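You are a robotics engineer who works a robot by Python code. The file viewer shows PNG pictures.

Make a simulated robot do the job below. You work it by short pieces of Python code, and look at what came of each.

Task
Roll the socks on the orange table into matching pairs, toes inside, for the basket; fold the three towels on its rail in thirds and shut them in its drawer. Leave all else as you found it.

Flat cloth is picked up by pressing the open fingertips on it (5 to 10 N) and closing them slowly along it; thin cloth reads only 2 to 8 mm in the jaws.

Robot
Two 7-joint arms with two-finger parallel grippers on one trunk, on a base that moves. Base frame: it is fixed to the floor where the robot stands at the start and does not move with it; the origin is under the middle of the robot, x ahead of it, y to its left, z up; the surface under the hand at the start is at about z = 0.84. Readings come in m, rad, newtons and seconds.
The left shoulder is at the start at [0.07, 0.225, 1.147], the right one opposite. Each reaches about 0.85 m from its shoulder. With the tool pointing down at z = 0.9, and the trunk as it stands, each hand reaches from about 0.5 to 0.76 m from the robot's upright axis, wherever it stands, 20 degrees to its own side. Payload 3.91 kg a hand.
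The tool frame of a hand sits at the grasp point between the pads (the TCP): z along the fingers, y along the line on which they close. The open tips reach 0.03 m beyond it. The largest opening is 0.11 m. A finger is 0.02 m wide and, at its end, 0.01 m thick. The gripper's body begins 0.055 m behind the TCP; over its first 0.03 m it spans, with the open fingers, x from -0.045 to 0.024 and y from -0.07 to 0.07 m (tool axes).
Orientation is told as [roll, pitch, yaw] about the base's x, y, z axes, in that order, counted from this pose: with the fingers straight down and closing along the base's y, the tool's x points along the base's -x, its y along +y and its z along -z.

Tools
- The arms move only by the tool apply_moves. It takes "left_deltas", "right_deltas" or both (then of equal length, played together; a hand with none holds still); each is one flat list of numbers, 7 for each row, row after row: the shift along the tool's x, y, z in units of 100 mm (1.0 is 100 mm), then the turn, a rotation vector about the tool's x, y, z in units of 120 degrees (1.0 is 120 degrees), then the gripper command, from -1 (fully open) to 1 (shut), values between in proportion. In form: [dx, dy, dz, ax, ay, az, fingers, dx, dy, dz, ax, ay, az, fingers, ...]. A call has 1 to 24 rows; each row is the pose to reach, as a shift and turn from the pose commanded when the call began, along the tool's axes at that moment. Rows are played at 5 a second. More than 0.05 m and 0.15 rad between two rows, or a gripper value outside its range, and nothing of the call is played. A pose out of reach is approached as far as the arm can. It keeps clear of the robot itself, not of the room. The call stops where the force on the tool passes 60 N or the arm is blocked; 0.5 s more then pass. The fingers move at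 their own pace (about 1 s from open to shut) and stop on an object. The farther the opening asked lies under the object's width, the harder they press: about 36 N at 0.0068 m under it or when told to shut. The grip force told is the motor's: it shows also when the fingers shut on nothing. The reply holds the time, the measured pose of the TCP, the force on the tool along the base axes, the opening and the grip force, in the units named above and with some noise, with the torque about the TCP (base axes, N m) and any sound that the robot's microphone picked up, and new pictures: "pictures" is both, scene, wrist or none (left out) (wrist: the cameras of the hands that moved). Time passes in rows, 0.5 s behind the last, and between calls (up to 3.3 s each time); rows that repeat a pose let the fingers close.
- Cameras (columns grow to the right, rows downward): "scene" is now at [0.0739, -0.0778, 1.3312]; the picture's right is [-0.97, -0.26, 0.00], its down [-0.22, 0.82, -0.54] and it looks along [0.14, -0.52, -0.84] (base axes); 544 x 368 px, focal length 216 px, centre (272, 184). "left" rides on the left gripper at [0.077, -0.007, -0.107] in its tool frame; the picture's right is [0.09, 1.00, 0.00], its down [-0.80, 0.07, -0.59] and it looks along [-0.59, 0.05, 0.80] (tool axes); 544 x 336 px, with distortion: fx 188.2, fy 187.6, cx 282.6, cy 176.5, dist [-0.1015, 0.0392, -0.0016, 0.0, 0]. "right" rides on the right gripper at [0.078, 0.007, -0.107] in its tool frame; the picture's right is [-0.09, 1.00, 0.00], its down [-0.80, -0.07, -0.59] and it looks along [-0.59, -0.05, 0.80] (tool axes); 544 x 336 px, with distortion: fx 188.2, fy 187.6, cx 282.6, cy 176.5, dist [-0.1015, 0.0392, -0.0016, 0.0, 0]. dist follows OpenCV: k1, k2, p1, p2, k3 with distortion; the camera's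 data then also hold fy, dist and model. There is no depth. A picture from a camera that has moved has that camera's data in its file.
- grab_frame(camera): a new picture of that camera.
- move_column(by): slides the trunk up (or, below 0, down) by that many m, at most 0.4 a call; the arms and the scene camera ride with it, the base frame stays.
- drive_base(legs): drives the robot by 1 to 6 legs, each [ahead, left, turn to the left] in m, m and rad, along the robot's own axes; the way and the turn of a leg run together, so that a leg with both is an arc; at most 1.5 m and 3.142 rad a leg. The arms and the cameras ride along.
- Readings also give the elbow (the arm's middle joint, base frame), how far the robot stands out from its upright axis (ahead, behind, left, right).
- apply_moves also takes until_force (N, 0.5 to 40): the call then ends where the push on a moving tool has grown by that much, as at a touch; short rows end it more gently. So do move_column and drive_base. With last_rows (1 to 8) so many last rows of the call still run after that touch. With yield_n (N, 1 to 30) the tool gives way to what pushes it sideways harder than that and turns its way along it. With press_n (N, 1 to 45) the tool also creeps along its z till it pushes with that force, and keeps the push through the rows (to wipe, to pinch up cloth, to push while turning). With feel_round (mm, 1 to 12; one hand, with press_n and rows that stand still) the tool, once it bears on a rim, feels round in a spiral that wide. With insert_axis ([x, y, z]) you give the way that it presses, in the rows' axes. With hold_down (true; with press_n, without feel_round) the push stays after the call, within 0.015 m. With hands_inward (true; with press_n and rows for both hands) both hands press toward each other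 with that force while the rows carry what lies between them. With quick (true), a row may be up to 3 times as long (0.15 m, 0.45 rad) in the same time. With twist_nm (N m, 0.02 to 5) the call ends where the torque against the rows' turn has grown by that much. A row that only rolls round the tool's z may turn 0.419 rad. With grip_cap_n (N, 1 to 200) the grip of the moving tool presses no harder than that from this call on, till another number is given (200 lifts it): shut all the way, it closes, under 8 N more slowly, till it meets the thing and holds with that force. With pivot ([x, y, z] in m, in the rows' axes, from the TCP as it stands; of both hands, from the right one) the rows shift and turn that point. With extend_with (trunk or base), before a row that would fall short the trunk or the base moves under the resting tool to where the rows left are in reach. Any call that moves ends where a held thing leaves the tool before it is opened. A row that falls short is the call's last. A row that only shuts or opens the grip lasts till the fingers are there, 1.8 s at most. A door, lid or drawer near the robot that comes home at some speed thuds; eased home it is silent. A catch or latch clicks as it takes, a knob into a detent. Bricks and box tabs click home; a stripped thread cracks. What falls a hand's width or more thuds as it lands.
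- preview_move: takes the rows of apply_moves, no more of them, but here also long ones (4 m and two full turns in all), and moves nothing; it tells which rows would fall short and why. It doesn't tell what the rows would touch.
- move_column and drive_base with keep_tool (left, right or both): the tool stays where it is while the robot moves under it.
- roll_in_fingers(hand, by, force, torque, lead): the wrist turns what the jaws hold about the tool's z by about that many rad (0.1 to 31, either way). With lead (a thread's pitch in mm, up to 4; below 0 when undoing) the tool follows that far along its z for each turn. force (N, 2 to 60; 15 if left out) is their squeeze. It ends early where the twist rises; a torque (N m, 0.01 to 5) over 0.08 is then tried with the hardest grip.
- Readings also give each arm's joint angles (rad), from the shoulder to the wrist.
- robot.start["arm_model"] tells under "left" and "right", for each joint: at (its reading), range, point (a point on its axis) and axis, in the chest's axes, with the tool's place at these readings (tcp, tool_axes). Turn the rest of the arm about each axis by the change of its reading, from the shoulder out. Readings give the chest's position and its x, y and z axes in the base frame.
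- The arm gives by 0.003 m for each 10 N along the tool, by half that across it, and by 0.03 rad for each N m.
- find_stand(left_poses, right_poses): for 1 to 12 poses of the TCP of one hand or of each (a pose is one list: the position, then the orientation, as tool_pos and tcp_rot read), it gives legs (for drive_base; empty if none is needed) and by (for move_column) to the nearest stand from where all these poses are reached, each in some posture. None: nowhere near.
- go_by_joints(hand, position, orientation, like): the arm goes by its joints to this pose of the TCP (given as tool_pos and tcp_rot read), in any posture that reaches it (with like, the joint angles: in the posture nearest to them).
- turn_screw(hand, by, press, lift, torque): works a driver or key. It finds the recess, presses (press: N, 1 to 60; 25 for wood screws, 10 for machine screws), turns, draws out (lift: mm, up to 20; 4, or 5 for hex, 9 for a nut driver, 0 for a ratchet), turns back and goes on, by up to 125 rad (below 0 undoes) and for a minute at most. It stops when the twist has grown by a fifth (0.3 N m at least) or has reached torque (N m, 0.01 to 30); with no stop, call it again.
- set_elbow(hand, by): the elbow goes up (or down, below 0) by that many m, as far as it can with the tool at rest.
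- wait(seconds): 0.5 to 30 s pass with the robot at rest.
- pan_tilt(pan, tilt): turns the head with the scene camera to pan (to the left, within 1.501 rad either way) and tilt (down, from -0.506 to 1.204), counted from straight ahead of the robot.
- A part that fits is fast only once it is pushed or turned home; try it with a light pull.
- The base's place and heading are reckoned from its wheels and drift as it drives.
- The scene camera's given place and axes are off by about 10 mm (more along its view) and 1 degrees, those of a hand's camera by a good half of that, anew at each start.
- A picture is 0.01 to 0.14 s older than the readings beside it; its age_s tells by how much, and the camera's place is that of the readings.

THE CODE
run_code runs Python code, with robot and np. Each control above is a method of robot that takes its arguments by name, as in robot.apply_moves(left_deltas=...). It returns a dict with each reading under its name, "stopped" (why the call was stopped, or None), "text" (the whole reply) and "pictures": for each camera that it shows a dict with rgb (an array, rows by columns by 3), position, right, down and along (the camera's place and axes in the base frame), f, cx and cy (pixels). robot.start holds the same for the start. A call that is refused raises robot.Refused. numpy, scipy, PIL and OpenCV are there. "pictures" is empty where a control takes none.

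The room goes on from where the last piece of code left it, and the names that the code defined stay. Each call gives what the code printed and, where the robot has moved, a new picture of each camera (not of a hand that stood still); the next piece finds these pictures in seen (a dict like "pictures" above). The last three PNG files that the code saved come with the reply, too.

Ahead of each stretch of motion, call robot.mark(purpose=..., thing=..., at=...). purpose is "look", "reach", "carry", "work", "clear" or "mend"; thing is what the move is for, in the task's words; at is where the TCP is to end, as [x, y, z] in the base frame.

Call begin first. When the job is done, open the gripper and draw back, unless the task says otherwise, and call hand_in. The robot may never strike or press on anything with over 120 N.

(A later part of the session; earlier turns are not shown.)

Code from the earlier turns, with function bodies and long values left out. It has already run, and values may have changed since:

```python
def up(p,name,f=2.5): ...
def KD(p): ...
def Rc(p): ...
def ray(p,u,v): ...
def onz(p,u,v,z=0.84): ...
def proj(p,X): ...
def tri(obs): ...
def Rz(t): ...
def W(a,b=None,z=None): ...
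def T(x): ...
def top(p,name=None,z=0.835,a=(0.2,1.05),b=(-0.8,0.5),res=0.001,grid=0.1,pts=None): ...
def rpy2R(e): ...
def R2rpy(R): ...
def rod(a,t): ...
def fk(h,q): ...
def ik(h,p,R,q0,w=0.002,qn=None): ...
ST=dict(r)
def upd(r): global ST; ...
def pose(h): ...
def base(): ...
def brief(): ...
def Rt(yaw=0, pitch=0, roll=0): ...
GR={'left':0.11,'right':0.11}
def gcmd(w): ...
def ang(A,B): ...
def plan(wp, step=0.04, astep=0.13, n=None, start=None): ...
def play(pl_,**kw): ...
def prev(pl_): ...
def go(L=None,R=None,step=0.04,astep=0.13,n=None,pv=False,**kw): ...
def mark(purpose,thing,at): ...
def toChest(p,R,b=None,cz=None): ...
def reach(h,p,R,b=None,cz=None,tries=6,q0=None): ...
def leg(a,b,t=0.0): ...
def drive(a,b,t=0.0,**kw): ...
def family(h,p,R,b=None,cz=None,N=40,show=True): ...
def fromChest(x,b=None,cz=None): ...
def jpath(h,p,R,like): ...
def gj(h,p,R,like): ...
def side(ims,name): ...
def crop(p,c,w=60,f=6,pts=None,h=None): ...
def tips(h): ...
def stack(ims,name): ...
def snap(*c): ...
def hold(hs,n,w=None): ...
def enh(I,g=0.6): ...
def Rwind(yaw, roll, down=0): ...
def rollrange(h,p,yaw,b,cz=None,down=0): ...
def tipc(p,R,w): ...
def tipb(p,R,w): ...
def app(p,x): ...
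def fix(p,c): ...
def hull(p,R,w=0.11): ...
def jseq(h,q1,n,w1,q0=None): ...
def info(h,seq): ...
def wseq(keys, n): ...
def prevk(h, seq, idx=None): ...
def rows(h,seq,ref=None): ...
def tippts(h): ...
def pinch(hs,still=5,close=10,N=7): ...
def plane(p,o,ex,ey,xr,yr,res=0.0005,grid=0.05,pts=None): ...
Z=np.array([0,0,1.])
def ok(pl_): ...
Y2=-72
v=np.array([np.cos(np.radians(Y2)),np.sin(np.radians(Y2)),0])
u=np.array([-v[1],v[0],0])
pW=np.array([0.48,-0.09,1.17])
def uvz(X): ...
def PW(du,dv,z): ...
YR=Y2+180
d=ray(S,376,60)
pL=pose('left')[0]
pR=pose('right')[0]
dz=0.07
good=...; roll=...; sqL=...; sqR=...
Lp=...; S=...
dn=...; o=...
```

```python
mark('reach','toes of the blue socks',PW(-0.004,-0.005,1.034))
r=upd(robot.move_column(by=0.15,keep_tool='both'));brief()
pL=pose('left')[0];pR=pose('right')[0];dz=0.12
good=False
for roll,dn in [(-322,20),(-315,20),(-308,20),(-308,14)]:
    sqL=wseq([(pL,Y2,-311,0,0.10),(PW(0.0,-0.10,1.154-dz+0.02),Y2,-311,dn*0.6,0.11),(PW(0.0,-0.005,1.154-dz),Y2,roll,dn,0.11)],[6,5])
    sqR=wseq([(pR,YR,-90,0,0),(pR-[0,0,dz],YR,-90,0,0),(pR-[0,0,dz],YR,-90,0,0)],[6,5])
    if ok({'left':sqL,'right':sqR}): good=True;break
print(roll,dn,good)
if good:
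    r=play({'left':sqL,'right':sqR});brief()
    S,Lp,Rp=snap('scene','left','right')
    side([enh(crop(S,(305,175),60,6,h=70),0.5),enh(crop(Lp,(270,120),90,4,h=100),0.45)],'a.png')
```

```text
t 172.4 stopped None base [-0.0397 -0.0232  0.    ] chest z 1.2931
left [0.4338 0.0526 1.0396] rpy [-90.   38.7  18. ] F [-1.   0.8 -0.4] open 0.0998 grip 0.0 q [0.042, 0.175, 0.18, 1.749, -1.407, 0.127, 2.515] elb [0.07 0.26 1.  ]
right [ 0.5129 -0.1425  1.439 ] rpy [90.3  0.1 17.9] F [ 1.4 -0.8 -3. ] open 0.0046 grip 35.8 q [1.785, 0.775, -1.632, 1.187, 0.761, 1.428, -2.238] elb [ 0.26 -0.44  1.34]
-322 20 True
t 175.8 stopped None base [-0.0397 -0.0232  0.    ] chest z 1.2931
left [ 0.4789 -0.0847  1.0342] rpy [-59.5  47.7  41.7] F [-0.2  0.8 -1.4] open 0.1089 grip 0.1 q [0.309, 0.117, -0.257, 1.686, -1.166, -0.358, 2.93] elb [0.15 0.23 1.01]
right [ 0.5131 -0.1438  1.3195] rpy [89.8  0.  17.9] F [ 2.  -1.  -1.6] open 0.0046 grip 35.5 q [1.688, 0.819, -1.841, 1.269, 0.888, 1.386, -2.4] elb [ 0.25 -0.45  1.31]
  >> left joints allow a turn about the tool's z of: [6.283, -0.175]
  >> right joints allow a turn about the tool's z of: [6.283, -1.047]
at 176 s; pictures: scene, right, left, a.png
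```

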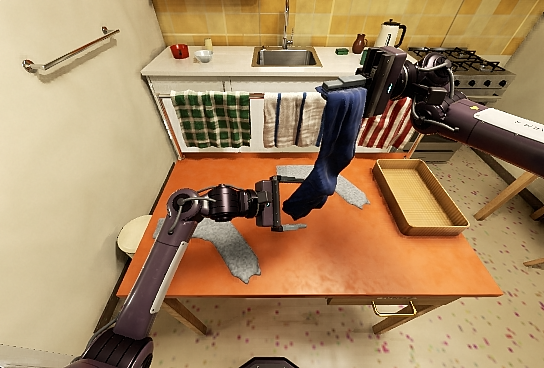

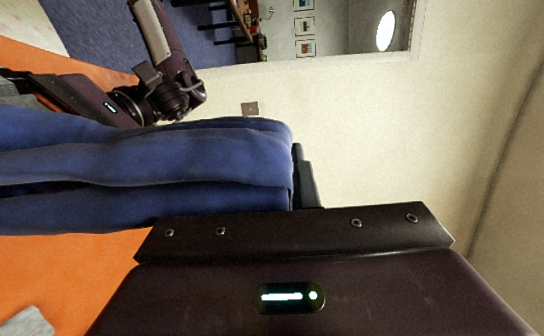

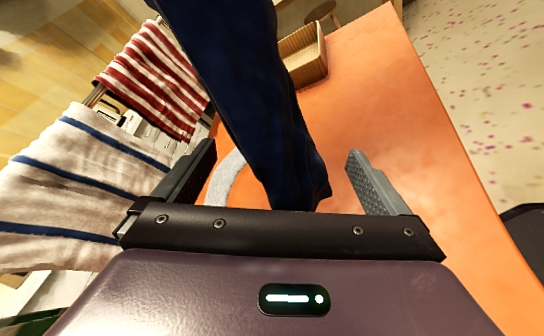

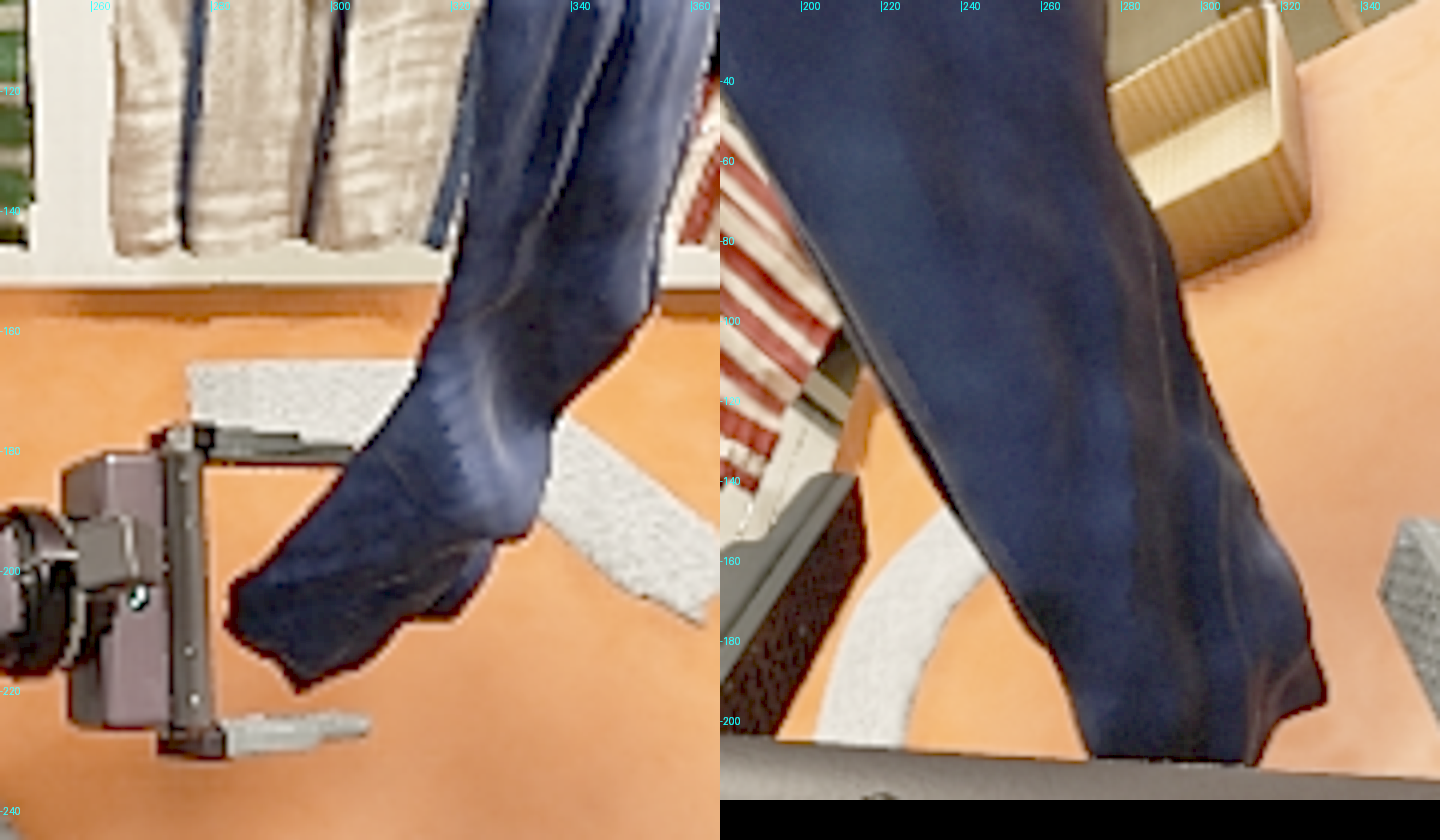

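```python
mark('work','blue socks, rolled from the toes',PW(0,0.025,1.08))
pL=pose('left')[0];pR=pose('right')[0]
go(L=[(None,None,0),(None,None,0)],n=[7,3]);brief()
pL=pose('left')[0]
sqL=wseq([(pL,Y2,-322,20,0),(PW(0,0.025,1.045),Y2,-300,0,0),(PW(0,0.025,1.08),Y2,-170,0,0)],[6,16])
sqR=wseq([(pR,YR,-90,0,0),(PW(0.005,0.022,1.312),YR,-90,0,0),(PW(0.005,0.022,1.297),YR,-90,0,0)],[6,16])
if ST['left_opening']>0.0015 and ok({'left':sqL,'right':sqR}):
    r=play({'left':sqL,'right':sqR});brief()
S,Lp,Rp=snap('scene','left','right')
side([enh(crop(S,(310,150),60,6,h=70),0.5),enh(crop(Lp,(280,140),90,4,h=100),0.45)],'a.png')
```

```text
t 184.2 stopped None base [-0.0397 -0.0232  0.    ] chest z 1.2931
left [ 0.4792 -0.0853  1.0341] rpy [-59.4  47.6  41.7] F [-0.8  0.6 -0.3] open 0.0047 grip 7.7 q [0.311, 0.117, -0.258, 1.684, -1.164, -0.36, 2.929] elb [0.15 0.23 1.01]
right [ 0.5132 -0.1439  1.3195] rpy [89.8  0.  17.9] F [ 1.9 -1.  -1.7] open 0.0046 grip 35.8 q [1.688, 0.819, -1.841, 1.269, 0.888, 1.386, -2.4] elb [ 0.25 -0.45  1.31]
  >> left joints allow a turn about the tool's z of: [6.283, -0.175]
t 189.2 stopped None base [-0.0397 -0.0232  0.    ] chest z 1.2931
left [ 0.4877 -0.1132  1.0801] rpy [  89.5  -80.2 -161.6] F [-1.7  0.8 -1.9] open 0.0047 grip 7.6 q [0.459, 0.412, -0.7, 1.693, -0.569, 0.157, 0.449] elb [0.17 0.31 1.05]
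right [ 0.4911 -0.1086  1.2974] rpy [89.8  0.  17.9] F [ 2.2 -0.4 -0.7] open 0.0046 grip 35.9 q [1.805, 0.813, -2.059, 1.415, 0.894, 1.227, -2.512] elb [ 0.25 -0.45  1.34]
  >> left joints allow a turn about the tool's z of: [4.363, -2.967]
  >> right joints allow a turn about the tool's z of: [6.283, -0.873]
at 189 s; pictures: scene, right, left, a.png
```

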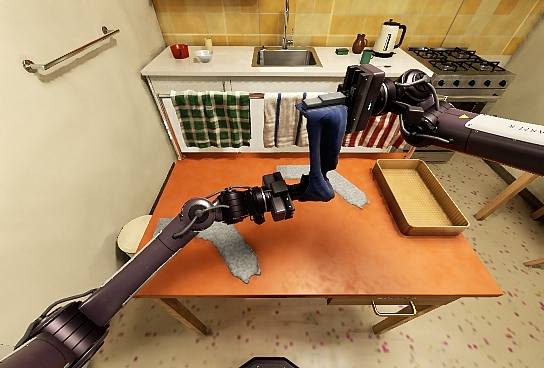

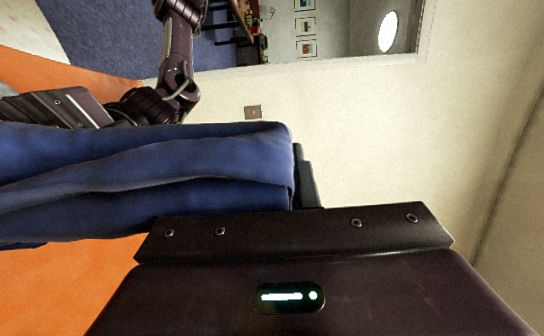

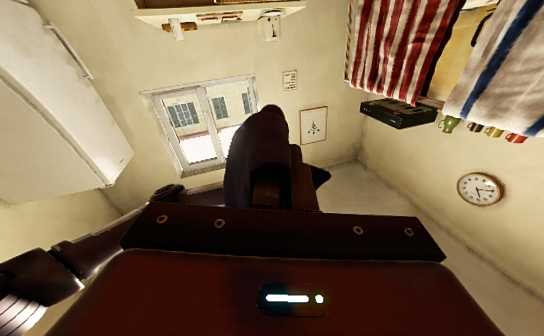

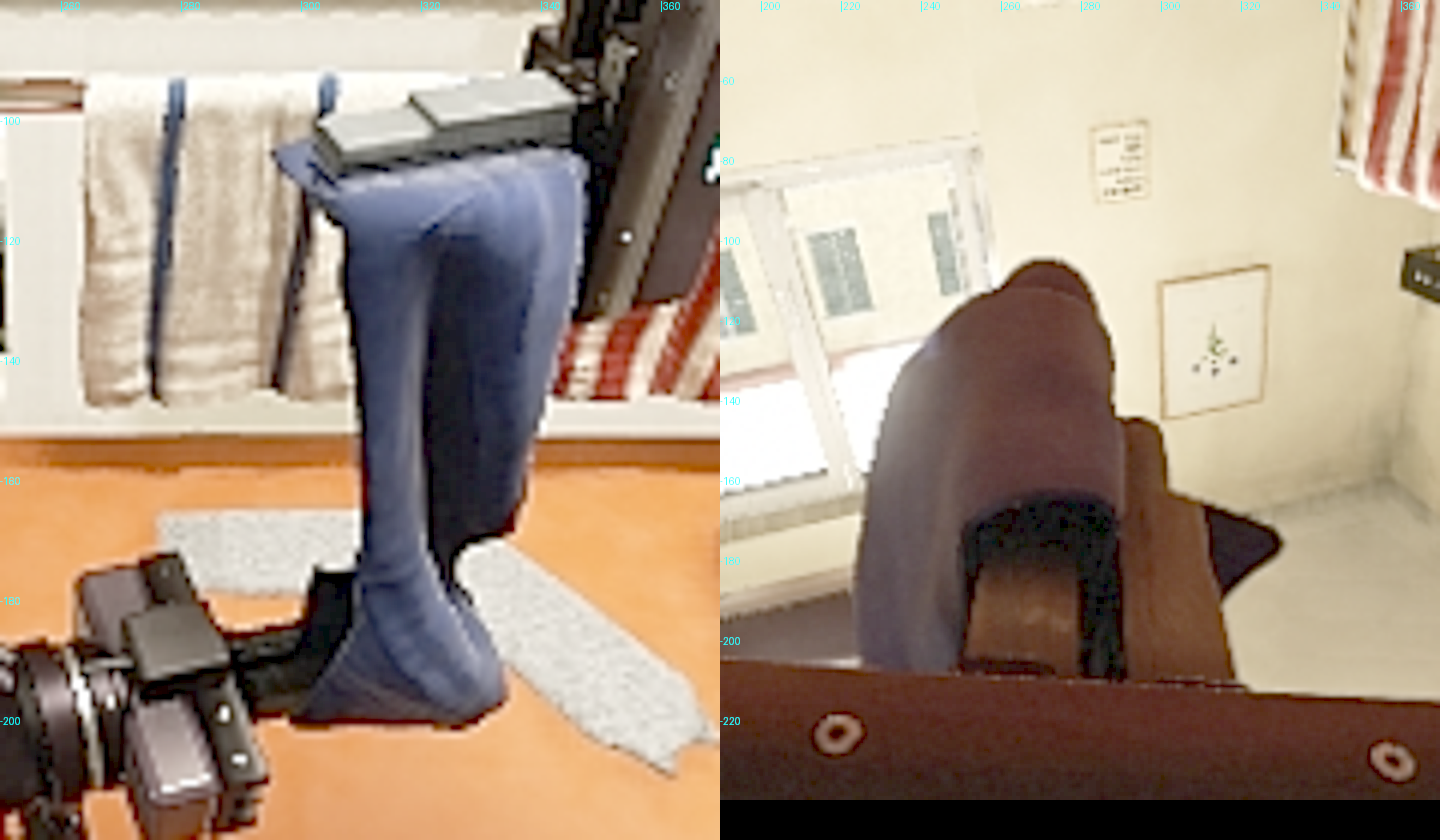

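```python
side([enh(plane(S,np.r_[pW[:2],0]-0.02*u,v,Z,(-0.08,0.16),(1.02,1.35),res=0.0005,grid=0.02),0.5),enh(crop(Rp,(90,170),90,4,h=80),0.6)],'a.png')
```

```text
at 189 s; pictures: a.png
```

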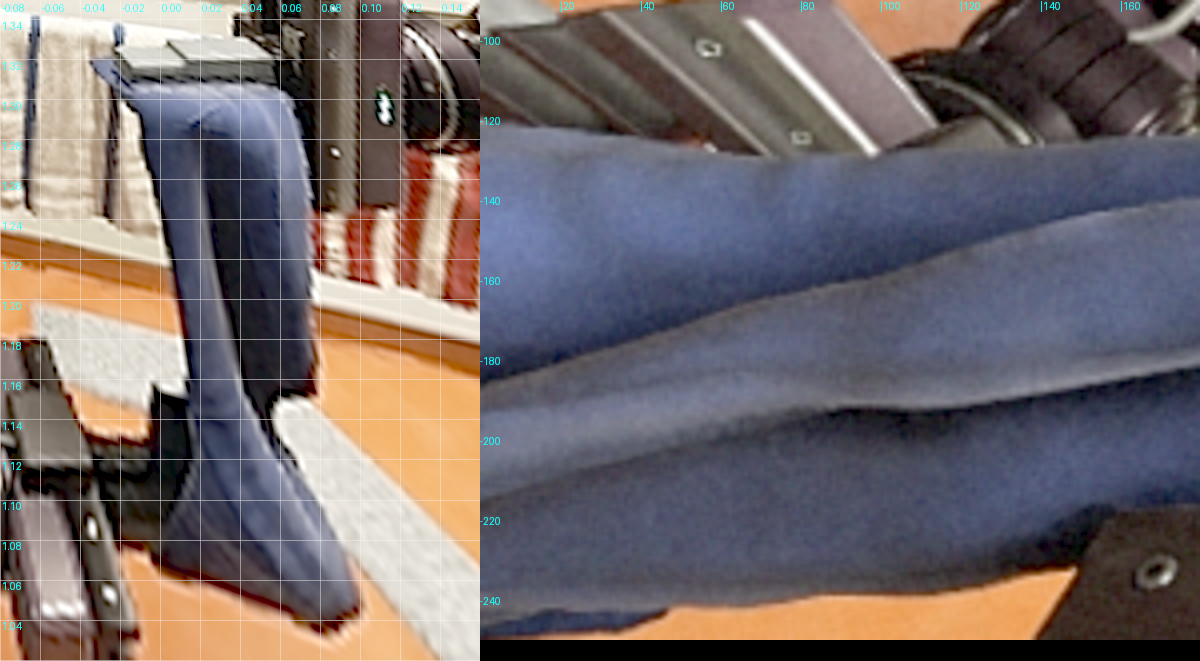

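```python
pL=pose('left')[0];pR=pose('right')[0]
sqL=wseq([(pL,Y2,-170,0,0),(PW(0,0.025,1.088),Y2,-130,0,0),(PW(0,0.025,1.11),Y2,0,0,0)],[5,16])
sqR=wseq([(pR,YR,-90,0,0),(PW(0.0,0.006,1.295),YR,-90,0,0),(PW(0.0,0.006,1.276),YR,-90,0,0)],[5,16])
if ok({'left':sqL,'right':sqR}):
    r=play({'left':sqL,'right':sqR});brief()
S,Lp,Rp=snap('scene','left','right')
side([enh(crop(S,(310,150),55,6,h=60),0.5),enh(crop(Lp,(280,120),90,4,h=100),0.5)],'a.png')
```

```text
t 194.4 stopped None base [-0.0397 -0.0232  0.    ] chest z 1.2931
left [ 0.4867 -0.1139  1.1104] rpy [153.   89.6 -99.1] F [-1.   0.8 -1. ] open 0.0046 grip 7.7 q [0.895, 0.66, -1.288, 1.778, -0.061, 0.202, -2.122] elb [0.23 0.37 1.14]
right [ 0.4824 -0.0954  1.2759] rpy [90.3  0.  17.9] F [ 1.4 -1.1 -0.7] open 0.0046 grip 35.5 q [1.813, 0.803, -2.129, 1.466, 0.894, 1.173, -2.581] elb [ 0.25 -0.45  1.34]
  >> left joints allow a turn about the tool's z of: [1.396, -5.76]
  >> right joints allow a turn about the tool's z of: [6.283, -0.698]
at 194 s; pictures: scene, right, left, a.png
```

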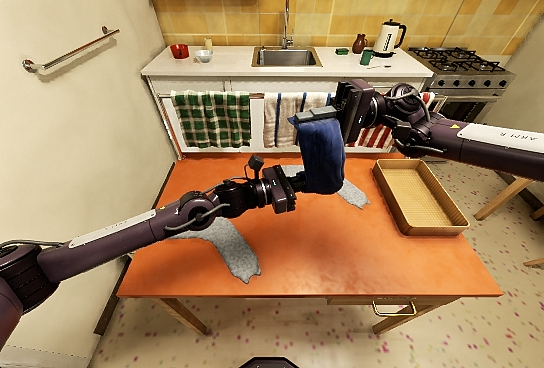

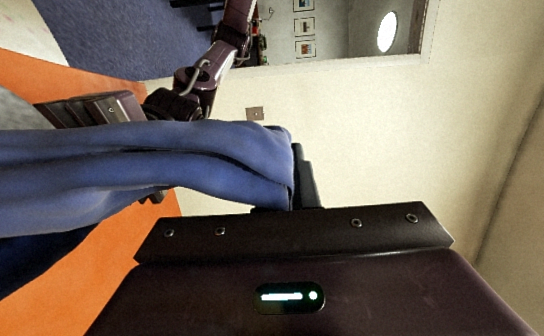

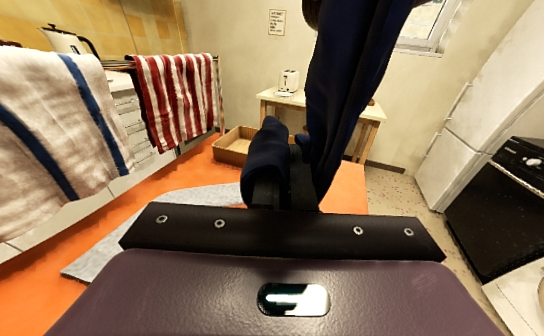

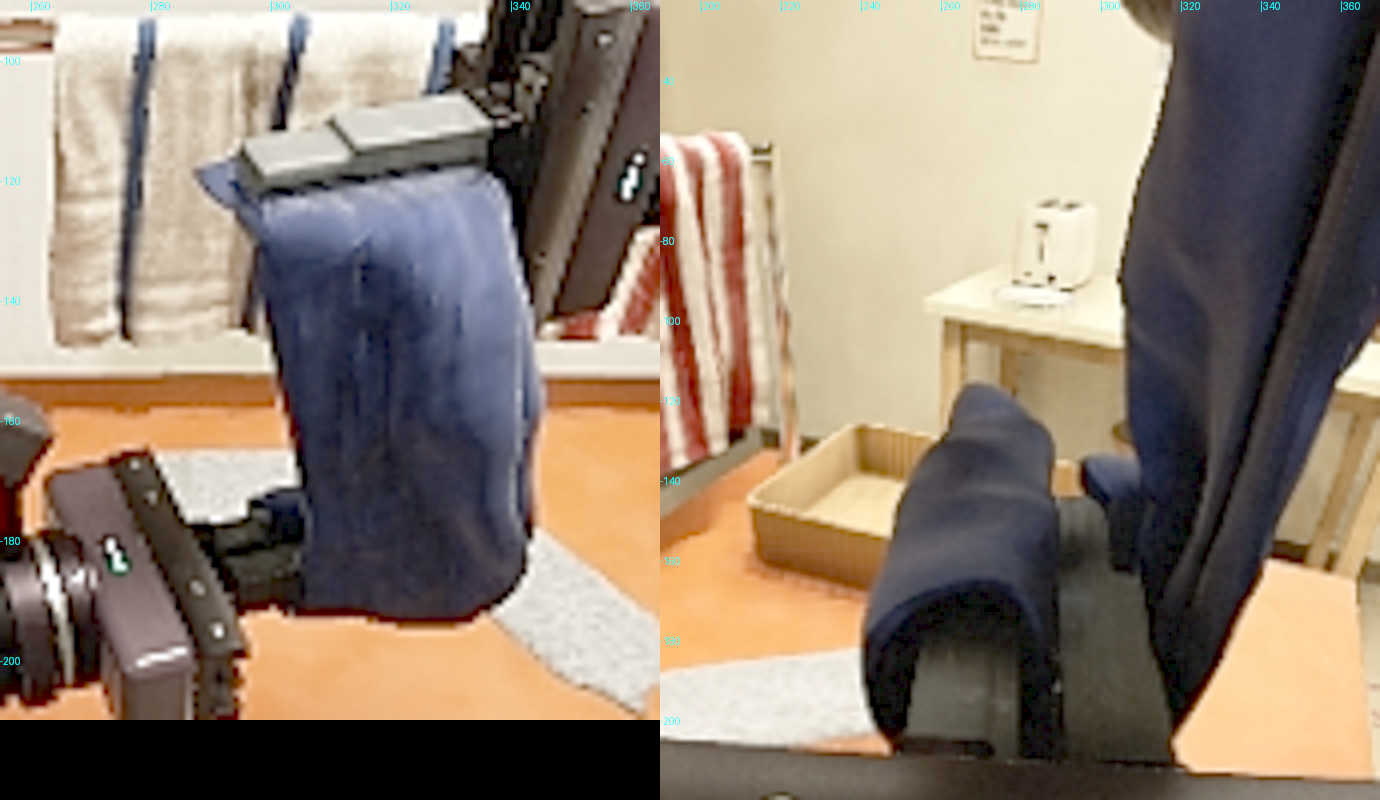

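```python
pL=pose('left')[0];pR=pose('right')[0];zA=1.13
def invol(psi,l0,r,dv,zA):
    q=np.radians(psi);l=l0-r*(q+np.pi)
    return PW(r*np.cos(q)-l*np.sin(q),dv,zA-r*np.sin(q)-l*np.cos(q))
pA=PW(0,0.025,zA)
sqL=wseq([(pL,Y2,0,0,0),(PW(0,0.025,1.12),Y2,45,0,0),(pA,Y2,86,0,0.013),(pA,Y2,86,0,0.013)],[6,6,12])
sqR=wseq([(pR,YR,-90,0,0),(PW(0.02,0.008,1.262),YR,-90,0,0),(invol(-135,0.130,0.024,0.012,zA),YR,-88,0,0),(invol(-90,0.132,0.024,0.015,zA),YR,-75,0,0),(invol(-45,0.133,0.024,0.017,zA),YR,-42,0,0),(invol(0,0.135,0.024,0.018,zA),YR,-10,0,0)],[6,6,4,4,4])
info('right',sqR);print([np.round(uvz(W(x[0])),3) for x in sqR[5::3]])
if ok({'left':sqL,'right':sqR}):
    r=play({'left':sqL,'right':sqR});brief()
S,Lp,Rp=snap('scene','left','right')
side([enh(crop(S,(315,170),50,6,h=50),0.5),enh(crop(Lp,(290,140),70,4,h=80),0.5),enh(crop(Rp,(280,110),90,2,h=110),0.5)],'a.png')
```

```text
right 24 max step 0.022 max turn 0.144 lowest 1.007
[array([0.02 , 0.008, 1.262]), array([0.038, 0.01 , 1.248]), array([0.062, 0.012, 1.226]), array([0.091, 0.015, 1.173]), array([0.087, 0.016, 1.119]), array([0.062, 0.017, 1.085]), array([0.024, 0.018, 1.07 ])]
t 199.6 stopped None base [-0.0397 -0.0232  0.    ] chest z 1.2922
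left [ 0.487  -0.1148  1.1291] rpy [-89.7   3.9  18.1] F [-0.6  1.7 -3.7] open 0.0127 grip 0.2 q [1.785, 0.431, -2.45, 1.761, 0.801, -0.01, -3.019] elb [0.31 0.32 1.34]
right [ 0.5082 -0.0998  1.0707] rpy [90.1 79.7 18. ] F [2.7 0.1 0.9] open 0.0046 grip 36.1 q [1.293, 0.686, -1.845, 1.166, 0.354, 1.379, -1.899] elb [ 0.27 -0.42  1.22]
  >> left joints allow a turn about the tool's z of: [0.0, -6.283]
  >> right joints allow a turn about the tool's z of: [6.283, -2.094]
at 200 s; pictures: scene, right, left, a.png
```

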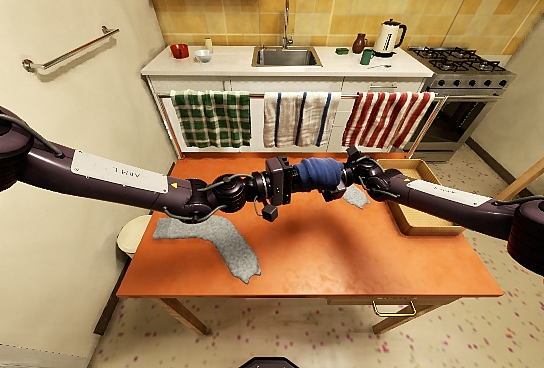

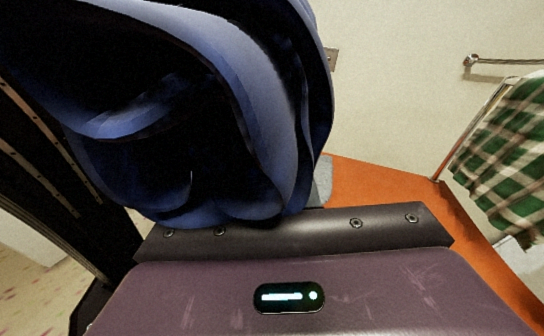

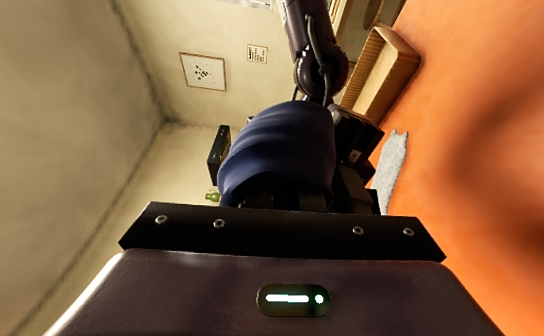

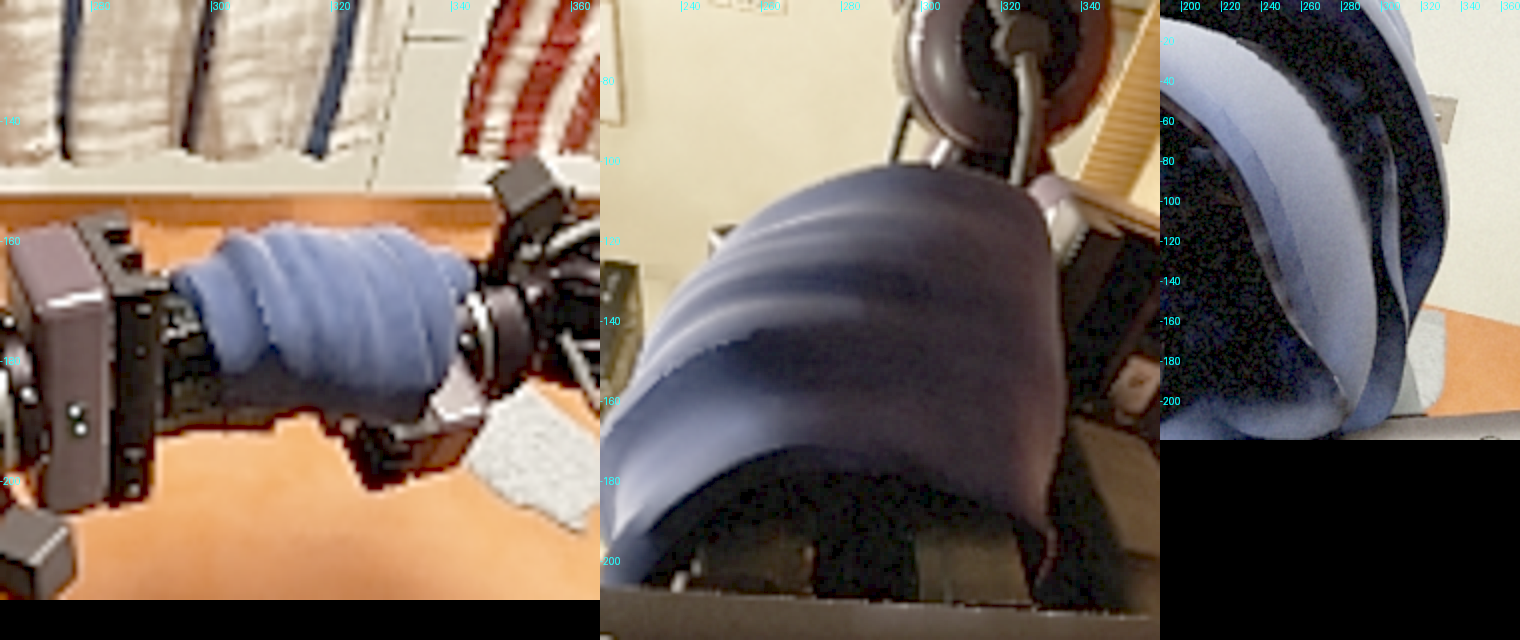

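```python
pR=pose('right')[0]
sqR=wseq([(pR,YR,-10,0,0),(PW(0.024,0.02,1.062),YR,-8,0,0.045),(PW(0.02,0.10,1.055),YR,0,5,0.07),(PW(0.01,0.165,1.10),YR,0,30,0.10),(PW(0.003,0.135,1.165),YR,0,60,0.11),(PW(0.003,0.085,1.165),YR,0,83,0.11),(PW(0.003,0.072,1.128),YR,0,89.99,0.11)],[3,3,4,4,4,3])
info('right',sqR)
mark('reach','blue sock roll',sqR[-1][0])
if ok({'right':sqR}):
    r=play({'right':sqR});brief()
S,Lp,Rp=snap('scene','left','right')
side([enh(crop(S,(315,165),50,6,h=55),0.5),enh(crop(Lp,(290,140),70,4,h=80),0.5),enh(crop(Rp,(285,110),90,3,h=110),0.5)],'a.png')
```

```text
right 21 max step 0.034 max turn 0.131 lowest 1.008
t 204.9 stopped None base [-0.0397 -0.0232  0.    ] chest z 1.2932
left [ 0.4874 -0.1138  1.1295] rpy [-89.8   3.8  18.2] F [-0.5  0.9 -2.1] open 0.0129 grip 0.1 q [1.784, 0.431, -2.45, 1.759, 0.803, -0.01, -3.021] elb [0.31 0.32 1.34]
right [ 0.5058 -0.1565  1.128 ] rpy [ -0.3  -0.2 -72. ] F [ 2.7 -1.   0.9] open 0.11 grip 0.1 q [2.253, 0.33, -2.288, 1.546, -1.133, 0.648, -2.332] elb [ 0.27 -0.33  1.46]
  >> right joints allow a turn about the tool's z of: [5.411, -0.698]
at 205 s; pictures: scene, right, a.png
```

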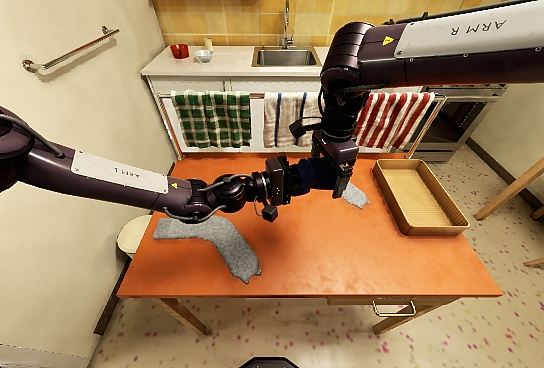

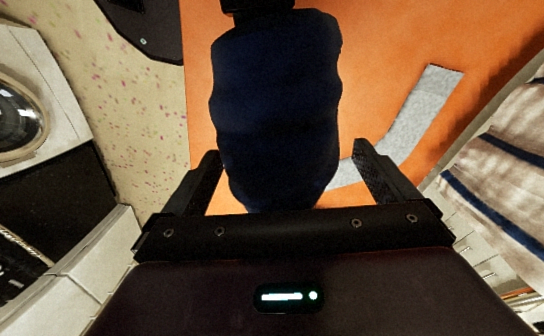

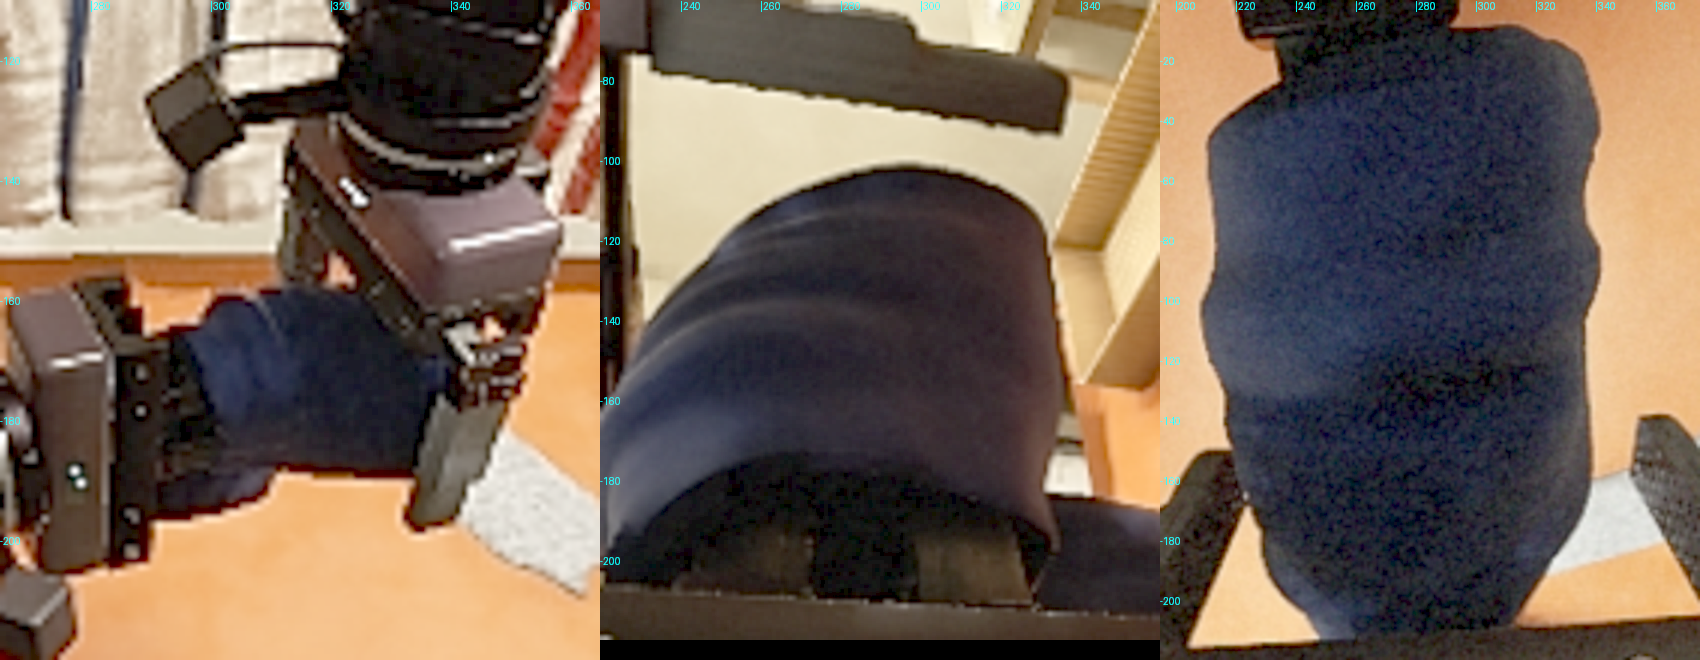

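```python
go(R=[(PW(0.002,0.069,1.126),None,0),(None,None,0)],n=[6,4],grip_cap_n=15);brief()
pL=pose('left')[0]
mark('clear','core of the blue sock roll',pL-0.03*v)
go(L=[(None,None,0.009),(None,None,0.009),(pL-0.03*v,None,0.009)],n=[1,2,6]);brief()
S,Lp,Rp=snap('scene','left','right')
side([enh(crop(S,(305,165),50,6,h=55),0.5),enh(crop(Lp,(290,140),70,4,h=80),0.5),enh(crop(Rp,(285,110),90,3,h=110),0.5)],'a.png')
```

```text
t 212.1 stopped None base [-0.0397 -0.0232  0.    ] chest z 1.2932
left [ 0.4885 -0.1127  1.1291] rpy [-89.7   3.9  18.5] F [ 0.9  3.8 -2.4] open 0.0129 grip 0.0 q [1.784, 0.433, -2.45, 1.759, 0.803, -0.014, -3.021] elb [0.31 0.32 1.34]
right [ 0.5031 -0.1557  1.1257] rpy [ -0.2  -0.2 -71.8] F [-1.4 -4.9  0.5] open 0.0295 grip 12.3 q [2.251, 0.337, -2.283, 1.562, -1.129, 0.637, -2.325] elb [ 0.27 -0.33  1.46]
  >> right joints allow a turn about the tool's z of: [5.411, -0.873]
STOP in chunk 0 of 1 stopped in row 3 (left hand): the held thing left the tool; the commanded pose is now the measured one
t 214.2 stopped stopped in row 3 (left hand): the held thing left the tool; the commanded pose is now the measured one base [-0.0397 -0.0232  0.    ] chest z 1.2932
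left [ 0.4885 -0.111   1.1298] rpy [-89.8   4.   18.4] F [-1.7  2.5 -1.5] open 0.0084 grip 0.1 q [1.784, 0.438, -2.45, 1.761, 0.803, -0.007, -3.019] elb [0.31 0.32 1.34]
right [ 0.5033 -0.1576  1.126 ] rpy [ -0.1  -0.2 -72. ] F [ 2.  -3.9 -1.2] open 0.0238 grip 11.0 q [2.253, 0.342, -2.285, 1.564, -1.131, 0.635, -2.325] elb [ 0.27 -0.33  1.46]
  >> left joints allow a turn about the tool's z of: [0.0, -6.283]
  >> stopped in row 3 (left hand): the held thing left the tool; the commanded pose is now the measured one
at 215 s; pictures: scene, right, left, a.png
```

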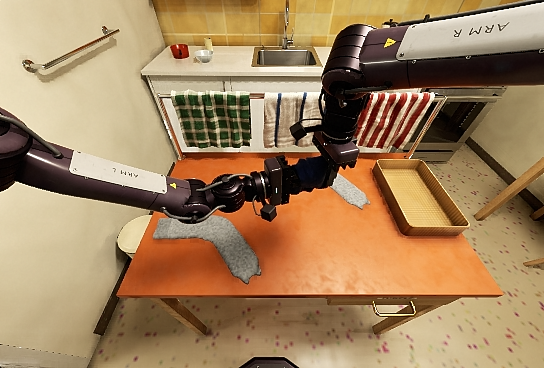

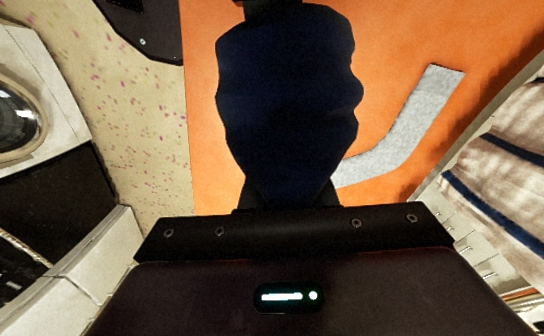

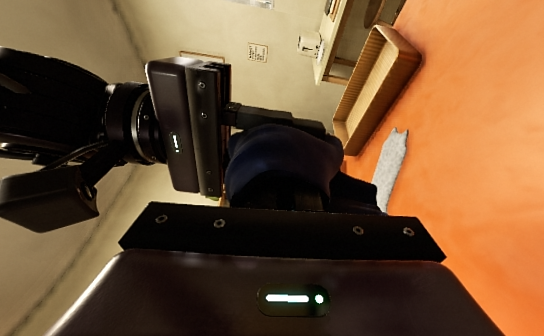

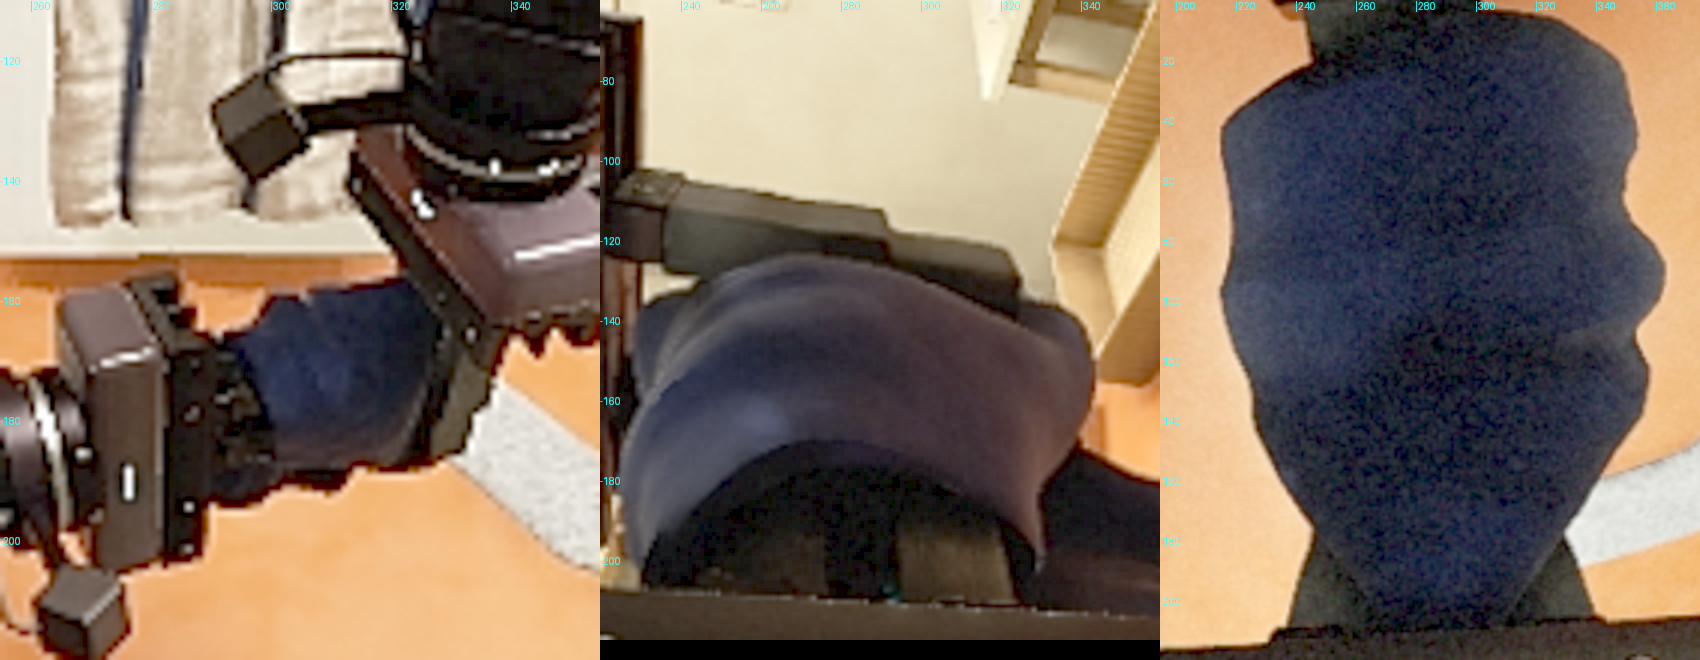

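```python
pL=pose('left')[0];GR['left']=0.009
go(L=[(pL-0.035*v,None,0.009)],n=[7]);brief()
S,Lp,Rp=snap('scene','left','right')
side([enh(crop(S,(300,165),50,6,h=55),0.5),enh(crop(Lp,(290,140),70,4,h=80),0.5),enh(crop(Rp,(285,110),90,3,h=110),0.5)],'a.png')
```

```text
t 216.8 stopped None base [-0.0397 -0.0232  0.    ] chest z 1.2929
left [ 0.4788 -0.0788  1.13  ] rpy [-89.7   3.9  18.3] F [-0.5 -1.2 -0.5] open 0.0086 grip 0.1 q [1.855, 0.48, -2.566, 1.827, 0.885, 0.012, -3.023] elb [0.3  0.33 1.35]
right [ 0.5038 -0.1563  1.1254] rpy [ -0.5  -0.3 -71.7] F [-0.1 -1.1 -0.1] open 0.0082 grip 13.2 q [2.251, 0.332, -2.286, 1.553, -1.133, 0.644, -2.332] elb [ 0.27 -0.33  1.46]
  >> left joints allow a turn about the tool's z of: [0.0, -6.283]
at 217 s; pictures: scene, right, left, a.png
```

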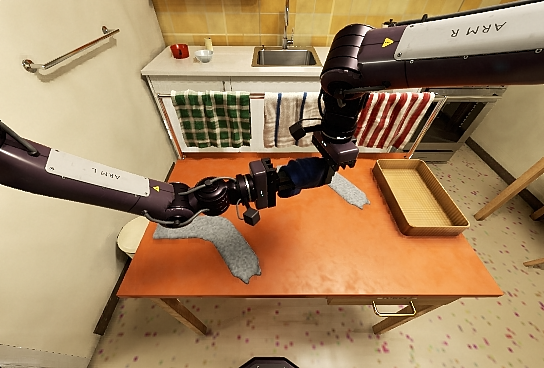

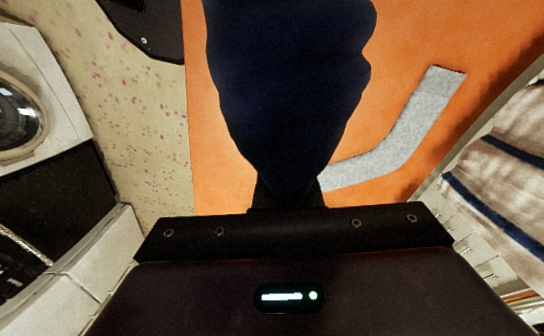

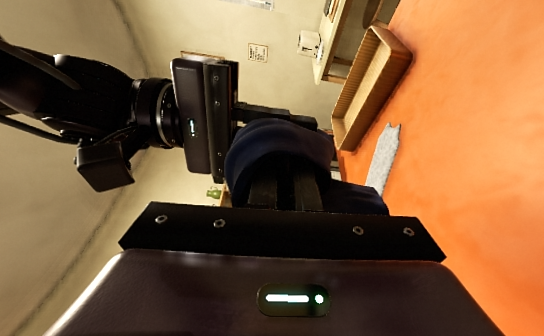

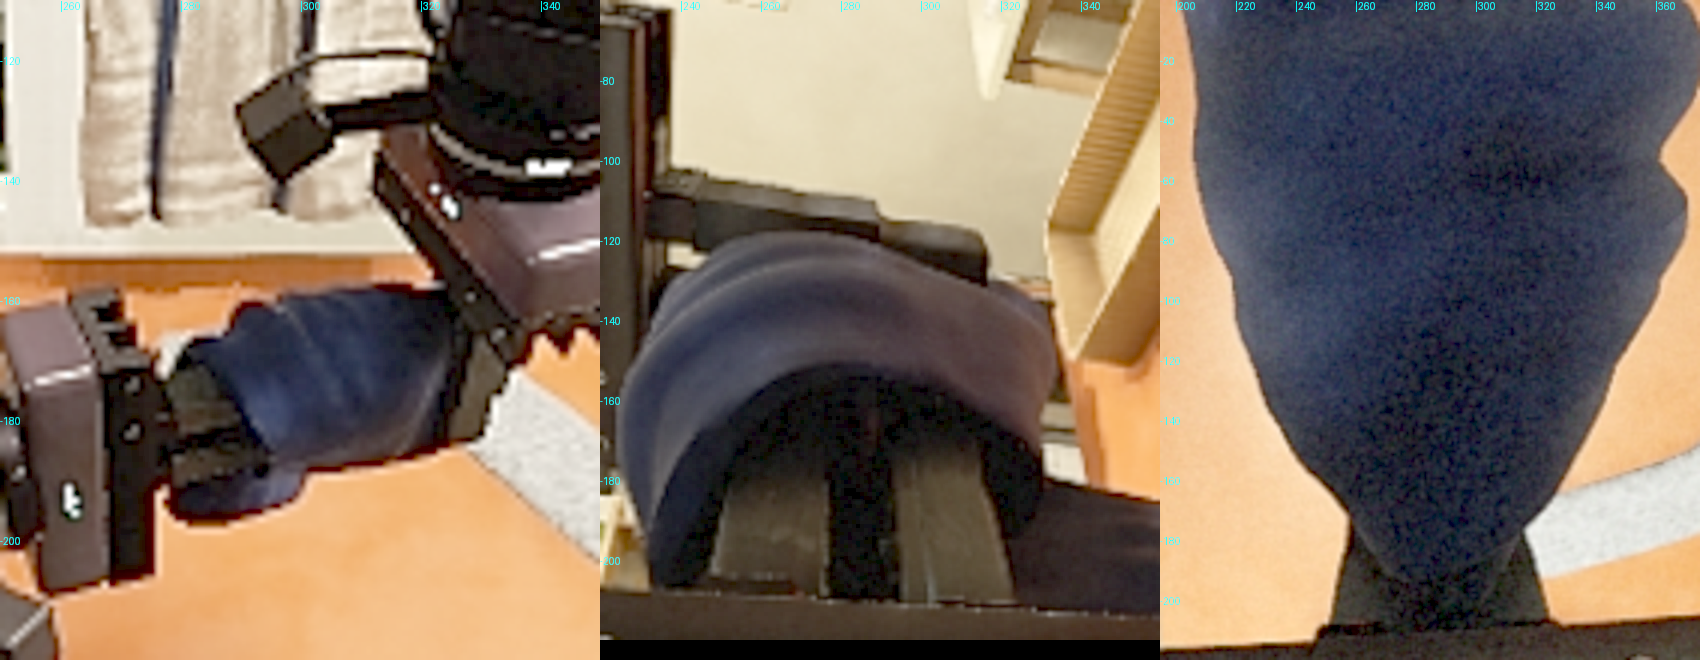

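```python
pL=pose('left')[0]
go(L=[(pL-[0,0,0.004],None,0.0125),(pL-0.03*v-[0,0,0.008],None,0.0125)],n=[3,7]);brief()
S,Lp,Rp=snap('scene','left','right')
side([enh(crop(S,(295,165),50,6,h=55),0.5),enh(crop(Lp,(290,140),70,4,h=80),0.45),enh(crop(Rp,(285,110),90,3,h=110),0.5)],'a.png')
```

```text
t 218.2 stopped None base [-0.0397 -0.0232  0.    ] chest z 1.2929
left [ 0.4798 -0.0784  1.1261] rpy [-89.7   4.   18.3] F [-1.  -0.9  0.4] open 0.0125 grip 0.0 q [1.843, 0.478, -2.566, 1.817, 0.888, 0.016, -3.025] elb [0.3  0.33 1.35]
right [ 0.5031 -0.1563  1.1254] rpy [ -0.5  -0.3 -71.7] F [ 0.7 -1.3 -0.5] open 0.0082 grip 13.7 q [2.251, 0.333, -2.286, 1.557, -1.134, 0.642, -2.33] elb [ 0.27 -0.33  1.46]
  >> left hand out of reach, approached as far as the arm can: row 5 (row 5: joint 3, 7 at its end (1 is at the shoulder); short by 0.004 m and 0.017 rad)
  >> left joints allow a turn about the tool's z of: [0.0, -6.283]
at 218 s; pictures: scene, left, a.png
```

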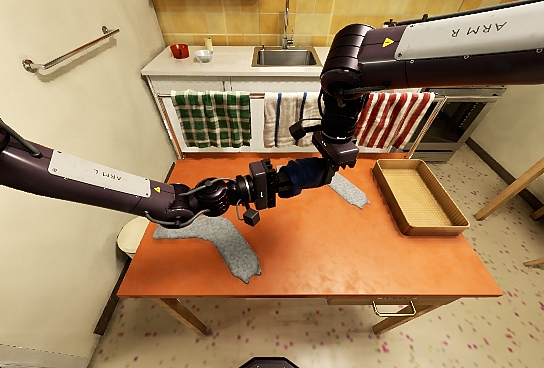

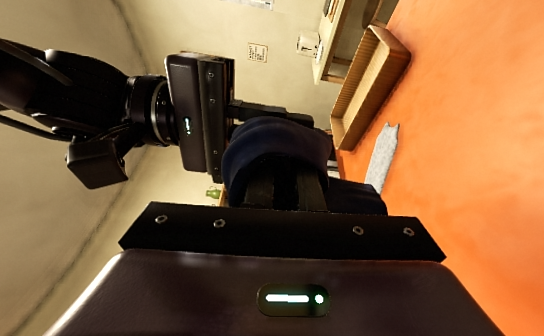

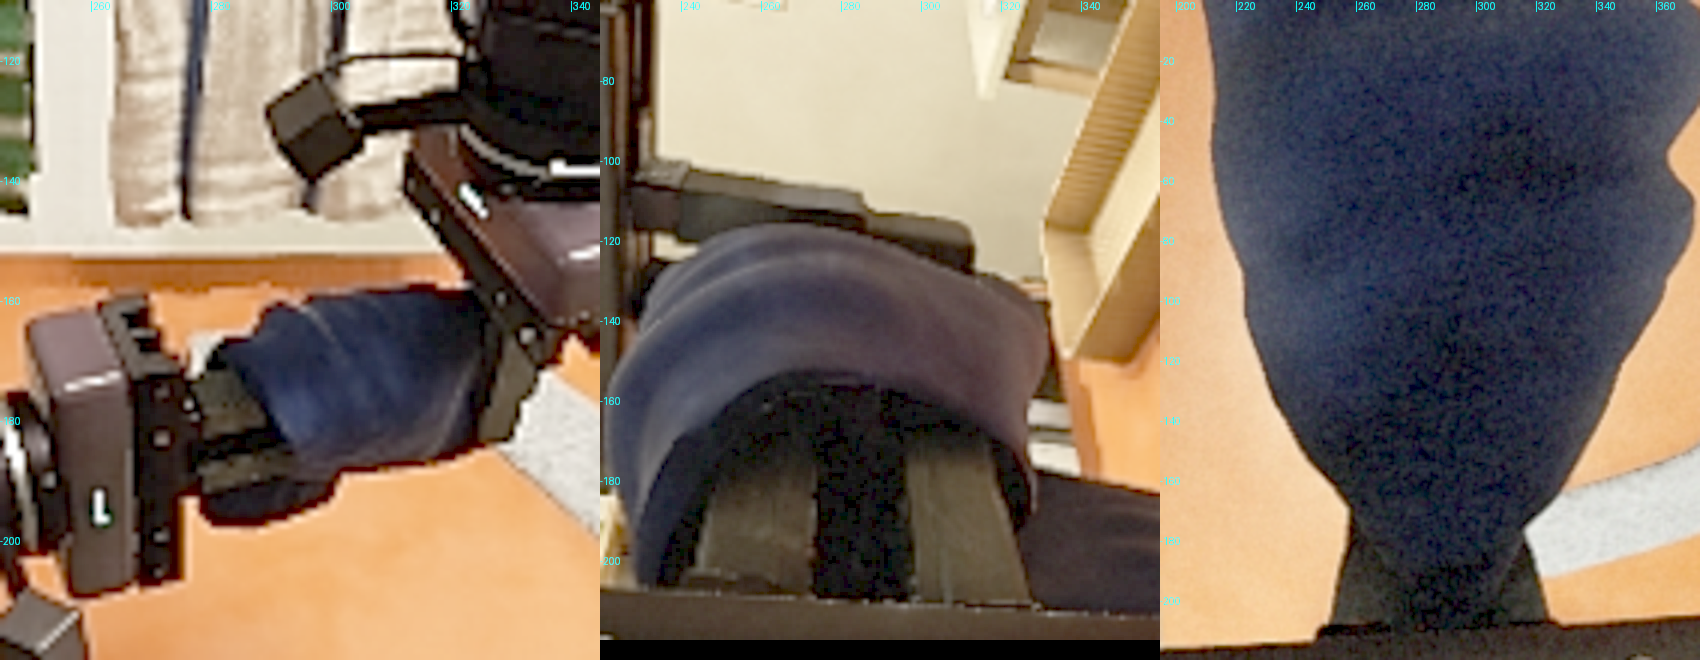

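```python
pL=pose('left')[0];pR=pose('right')[0];GR['left']=0.0125
sqL=wseq([(pL,Y2,86,0,0.0125),(pL-0.005*v,Y2,72,0,0.0125),(pL-0.02*v-[0,0,0.004],Y2,62,0,0.0125)],[3,6])
sqR=plan({'right':[(pR+0.004*v,None,0),(pR+0.018*v,None,0)]},n=[3,6])['right']
if ok({'left':sqL,'right':sqR}): play({'left':sqL,'right':sqR});brief()
S,Lp,Rp=snap('scene','left','right')
side([enh(crop(S,(300,165),50,6,h=55),0.5),enh(crop(Lp,(290,140),70,4,h=80),0.45),enh(crop(Rp,(285,110),90,3,h=110),0.5)],'a.png')
```

```text
t 220.9 stopped None base [-0.0397 -0.0232  0.    ] chest z 1.2935
left [ 0.473  -0.059   1.1213] rpy [-89.9  28.1  18. ] F [ 0.2  1.7 -0.6] open 0.0125 grip 0.1 q [1.656, 0.716, -2.292, 1.873, 0.639, 0.166, -2.779] elb [0.27 0.39 1.3 ]
right [ 0.509  -0.1739  1.1256] rpy [ -0.5  -0.3 -71.7] F [ 1.1 -1.2  0.2] open 0.0082 grip 13.4 q [2.224, 0.375, -2.264, 1.529, -1.187, 0.616, -2.402] elb [ 0.27 -0.34  1.46]
  >> left joints allow a turn about the tool's z of: [0.349, -6.283]
  >> right joints allow a turn about the tool's z of: [5.411, -0.698]
at 221 s; pictures: scene, right, left, a.png
```

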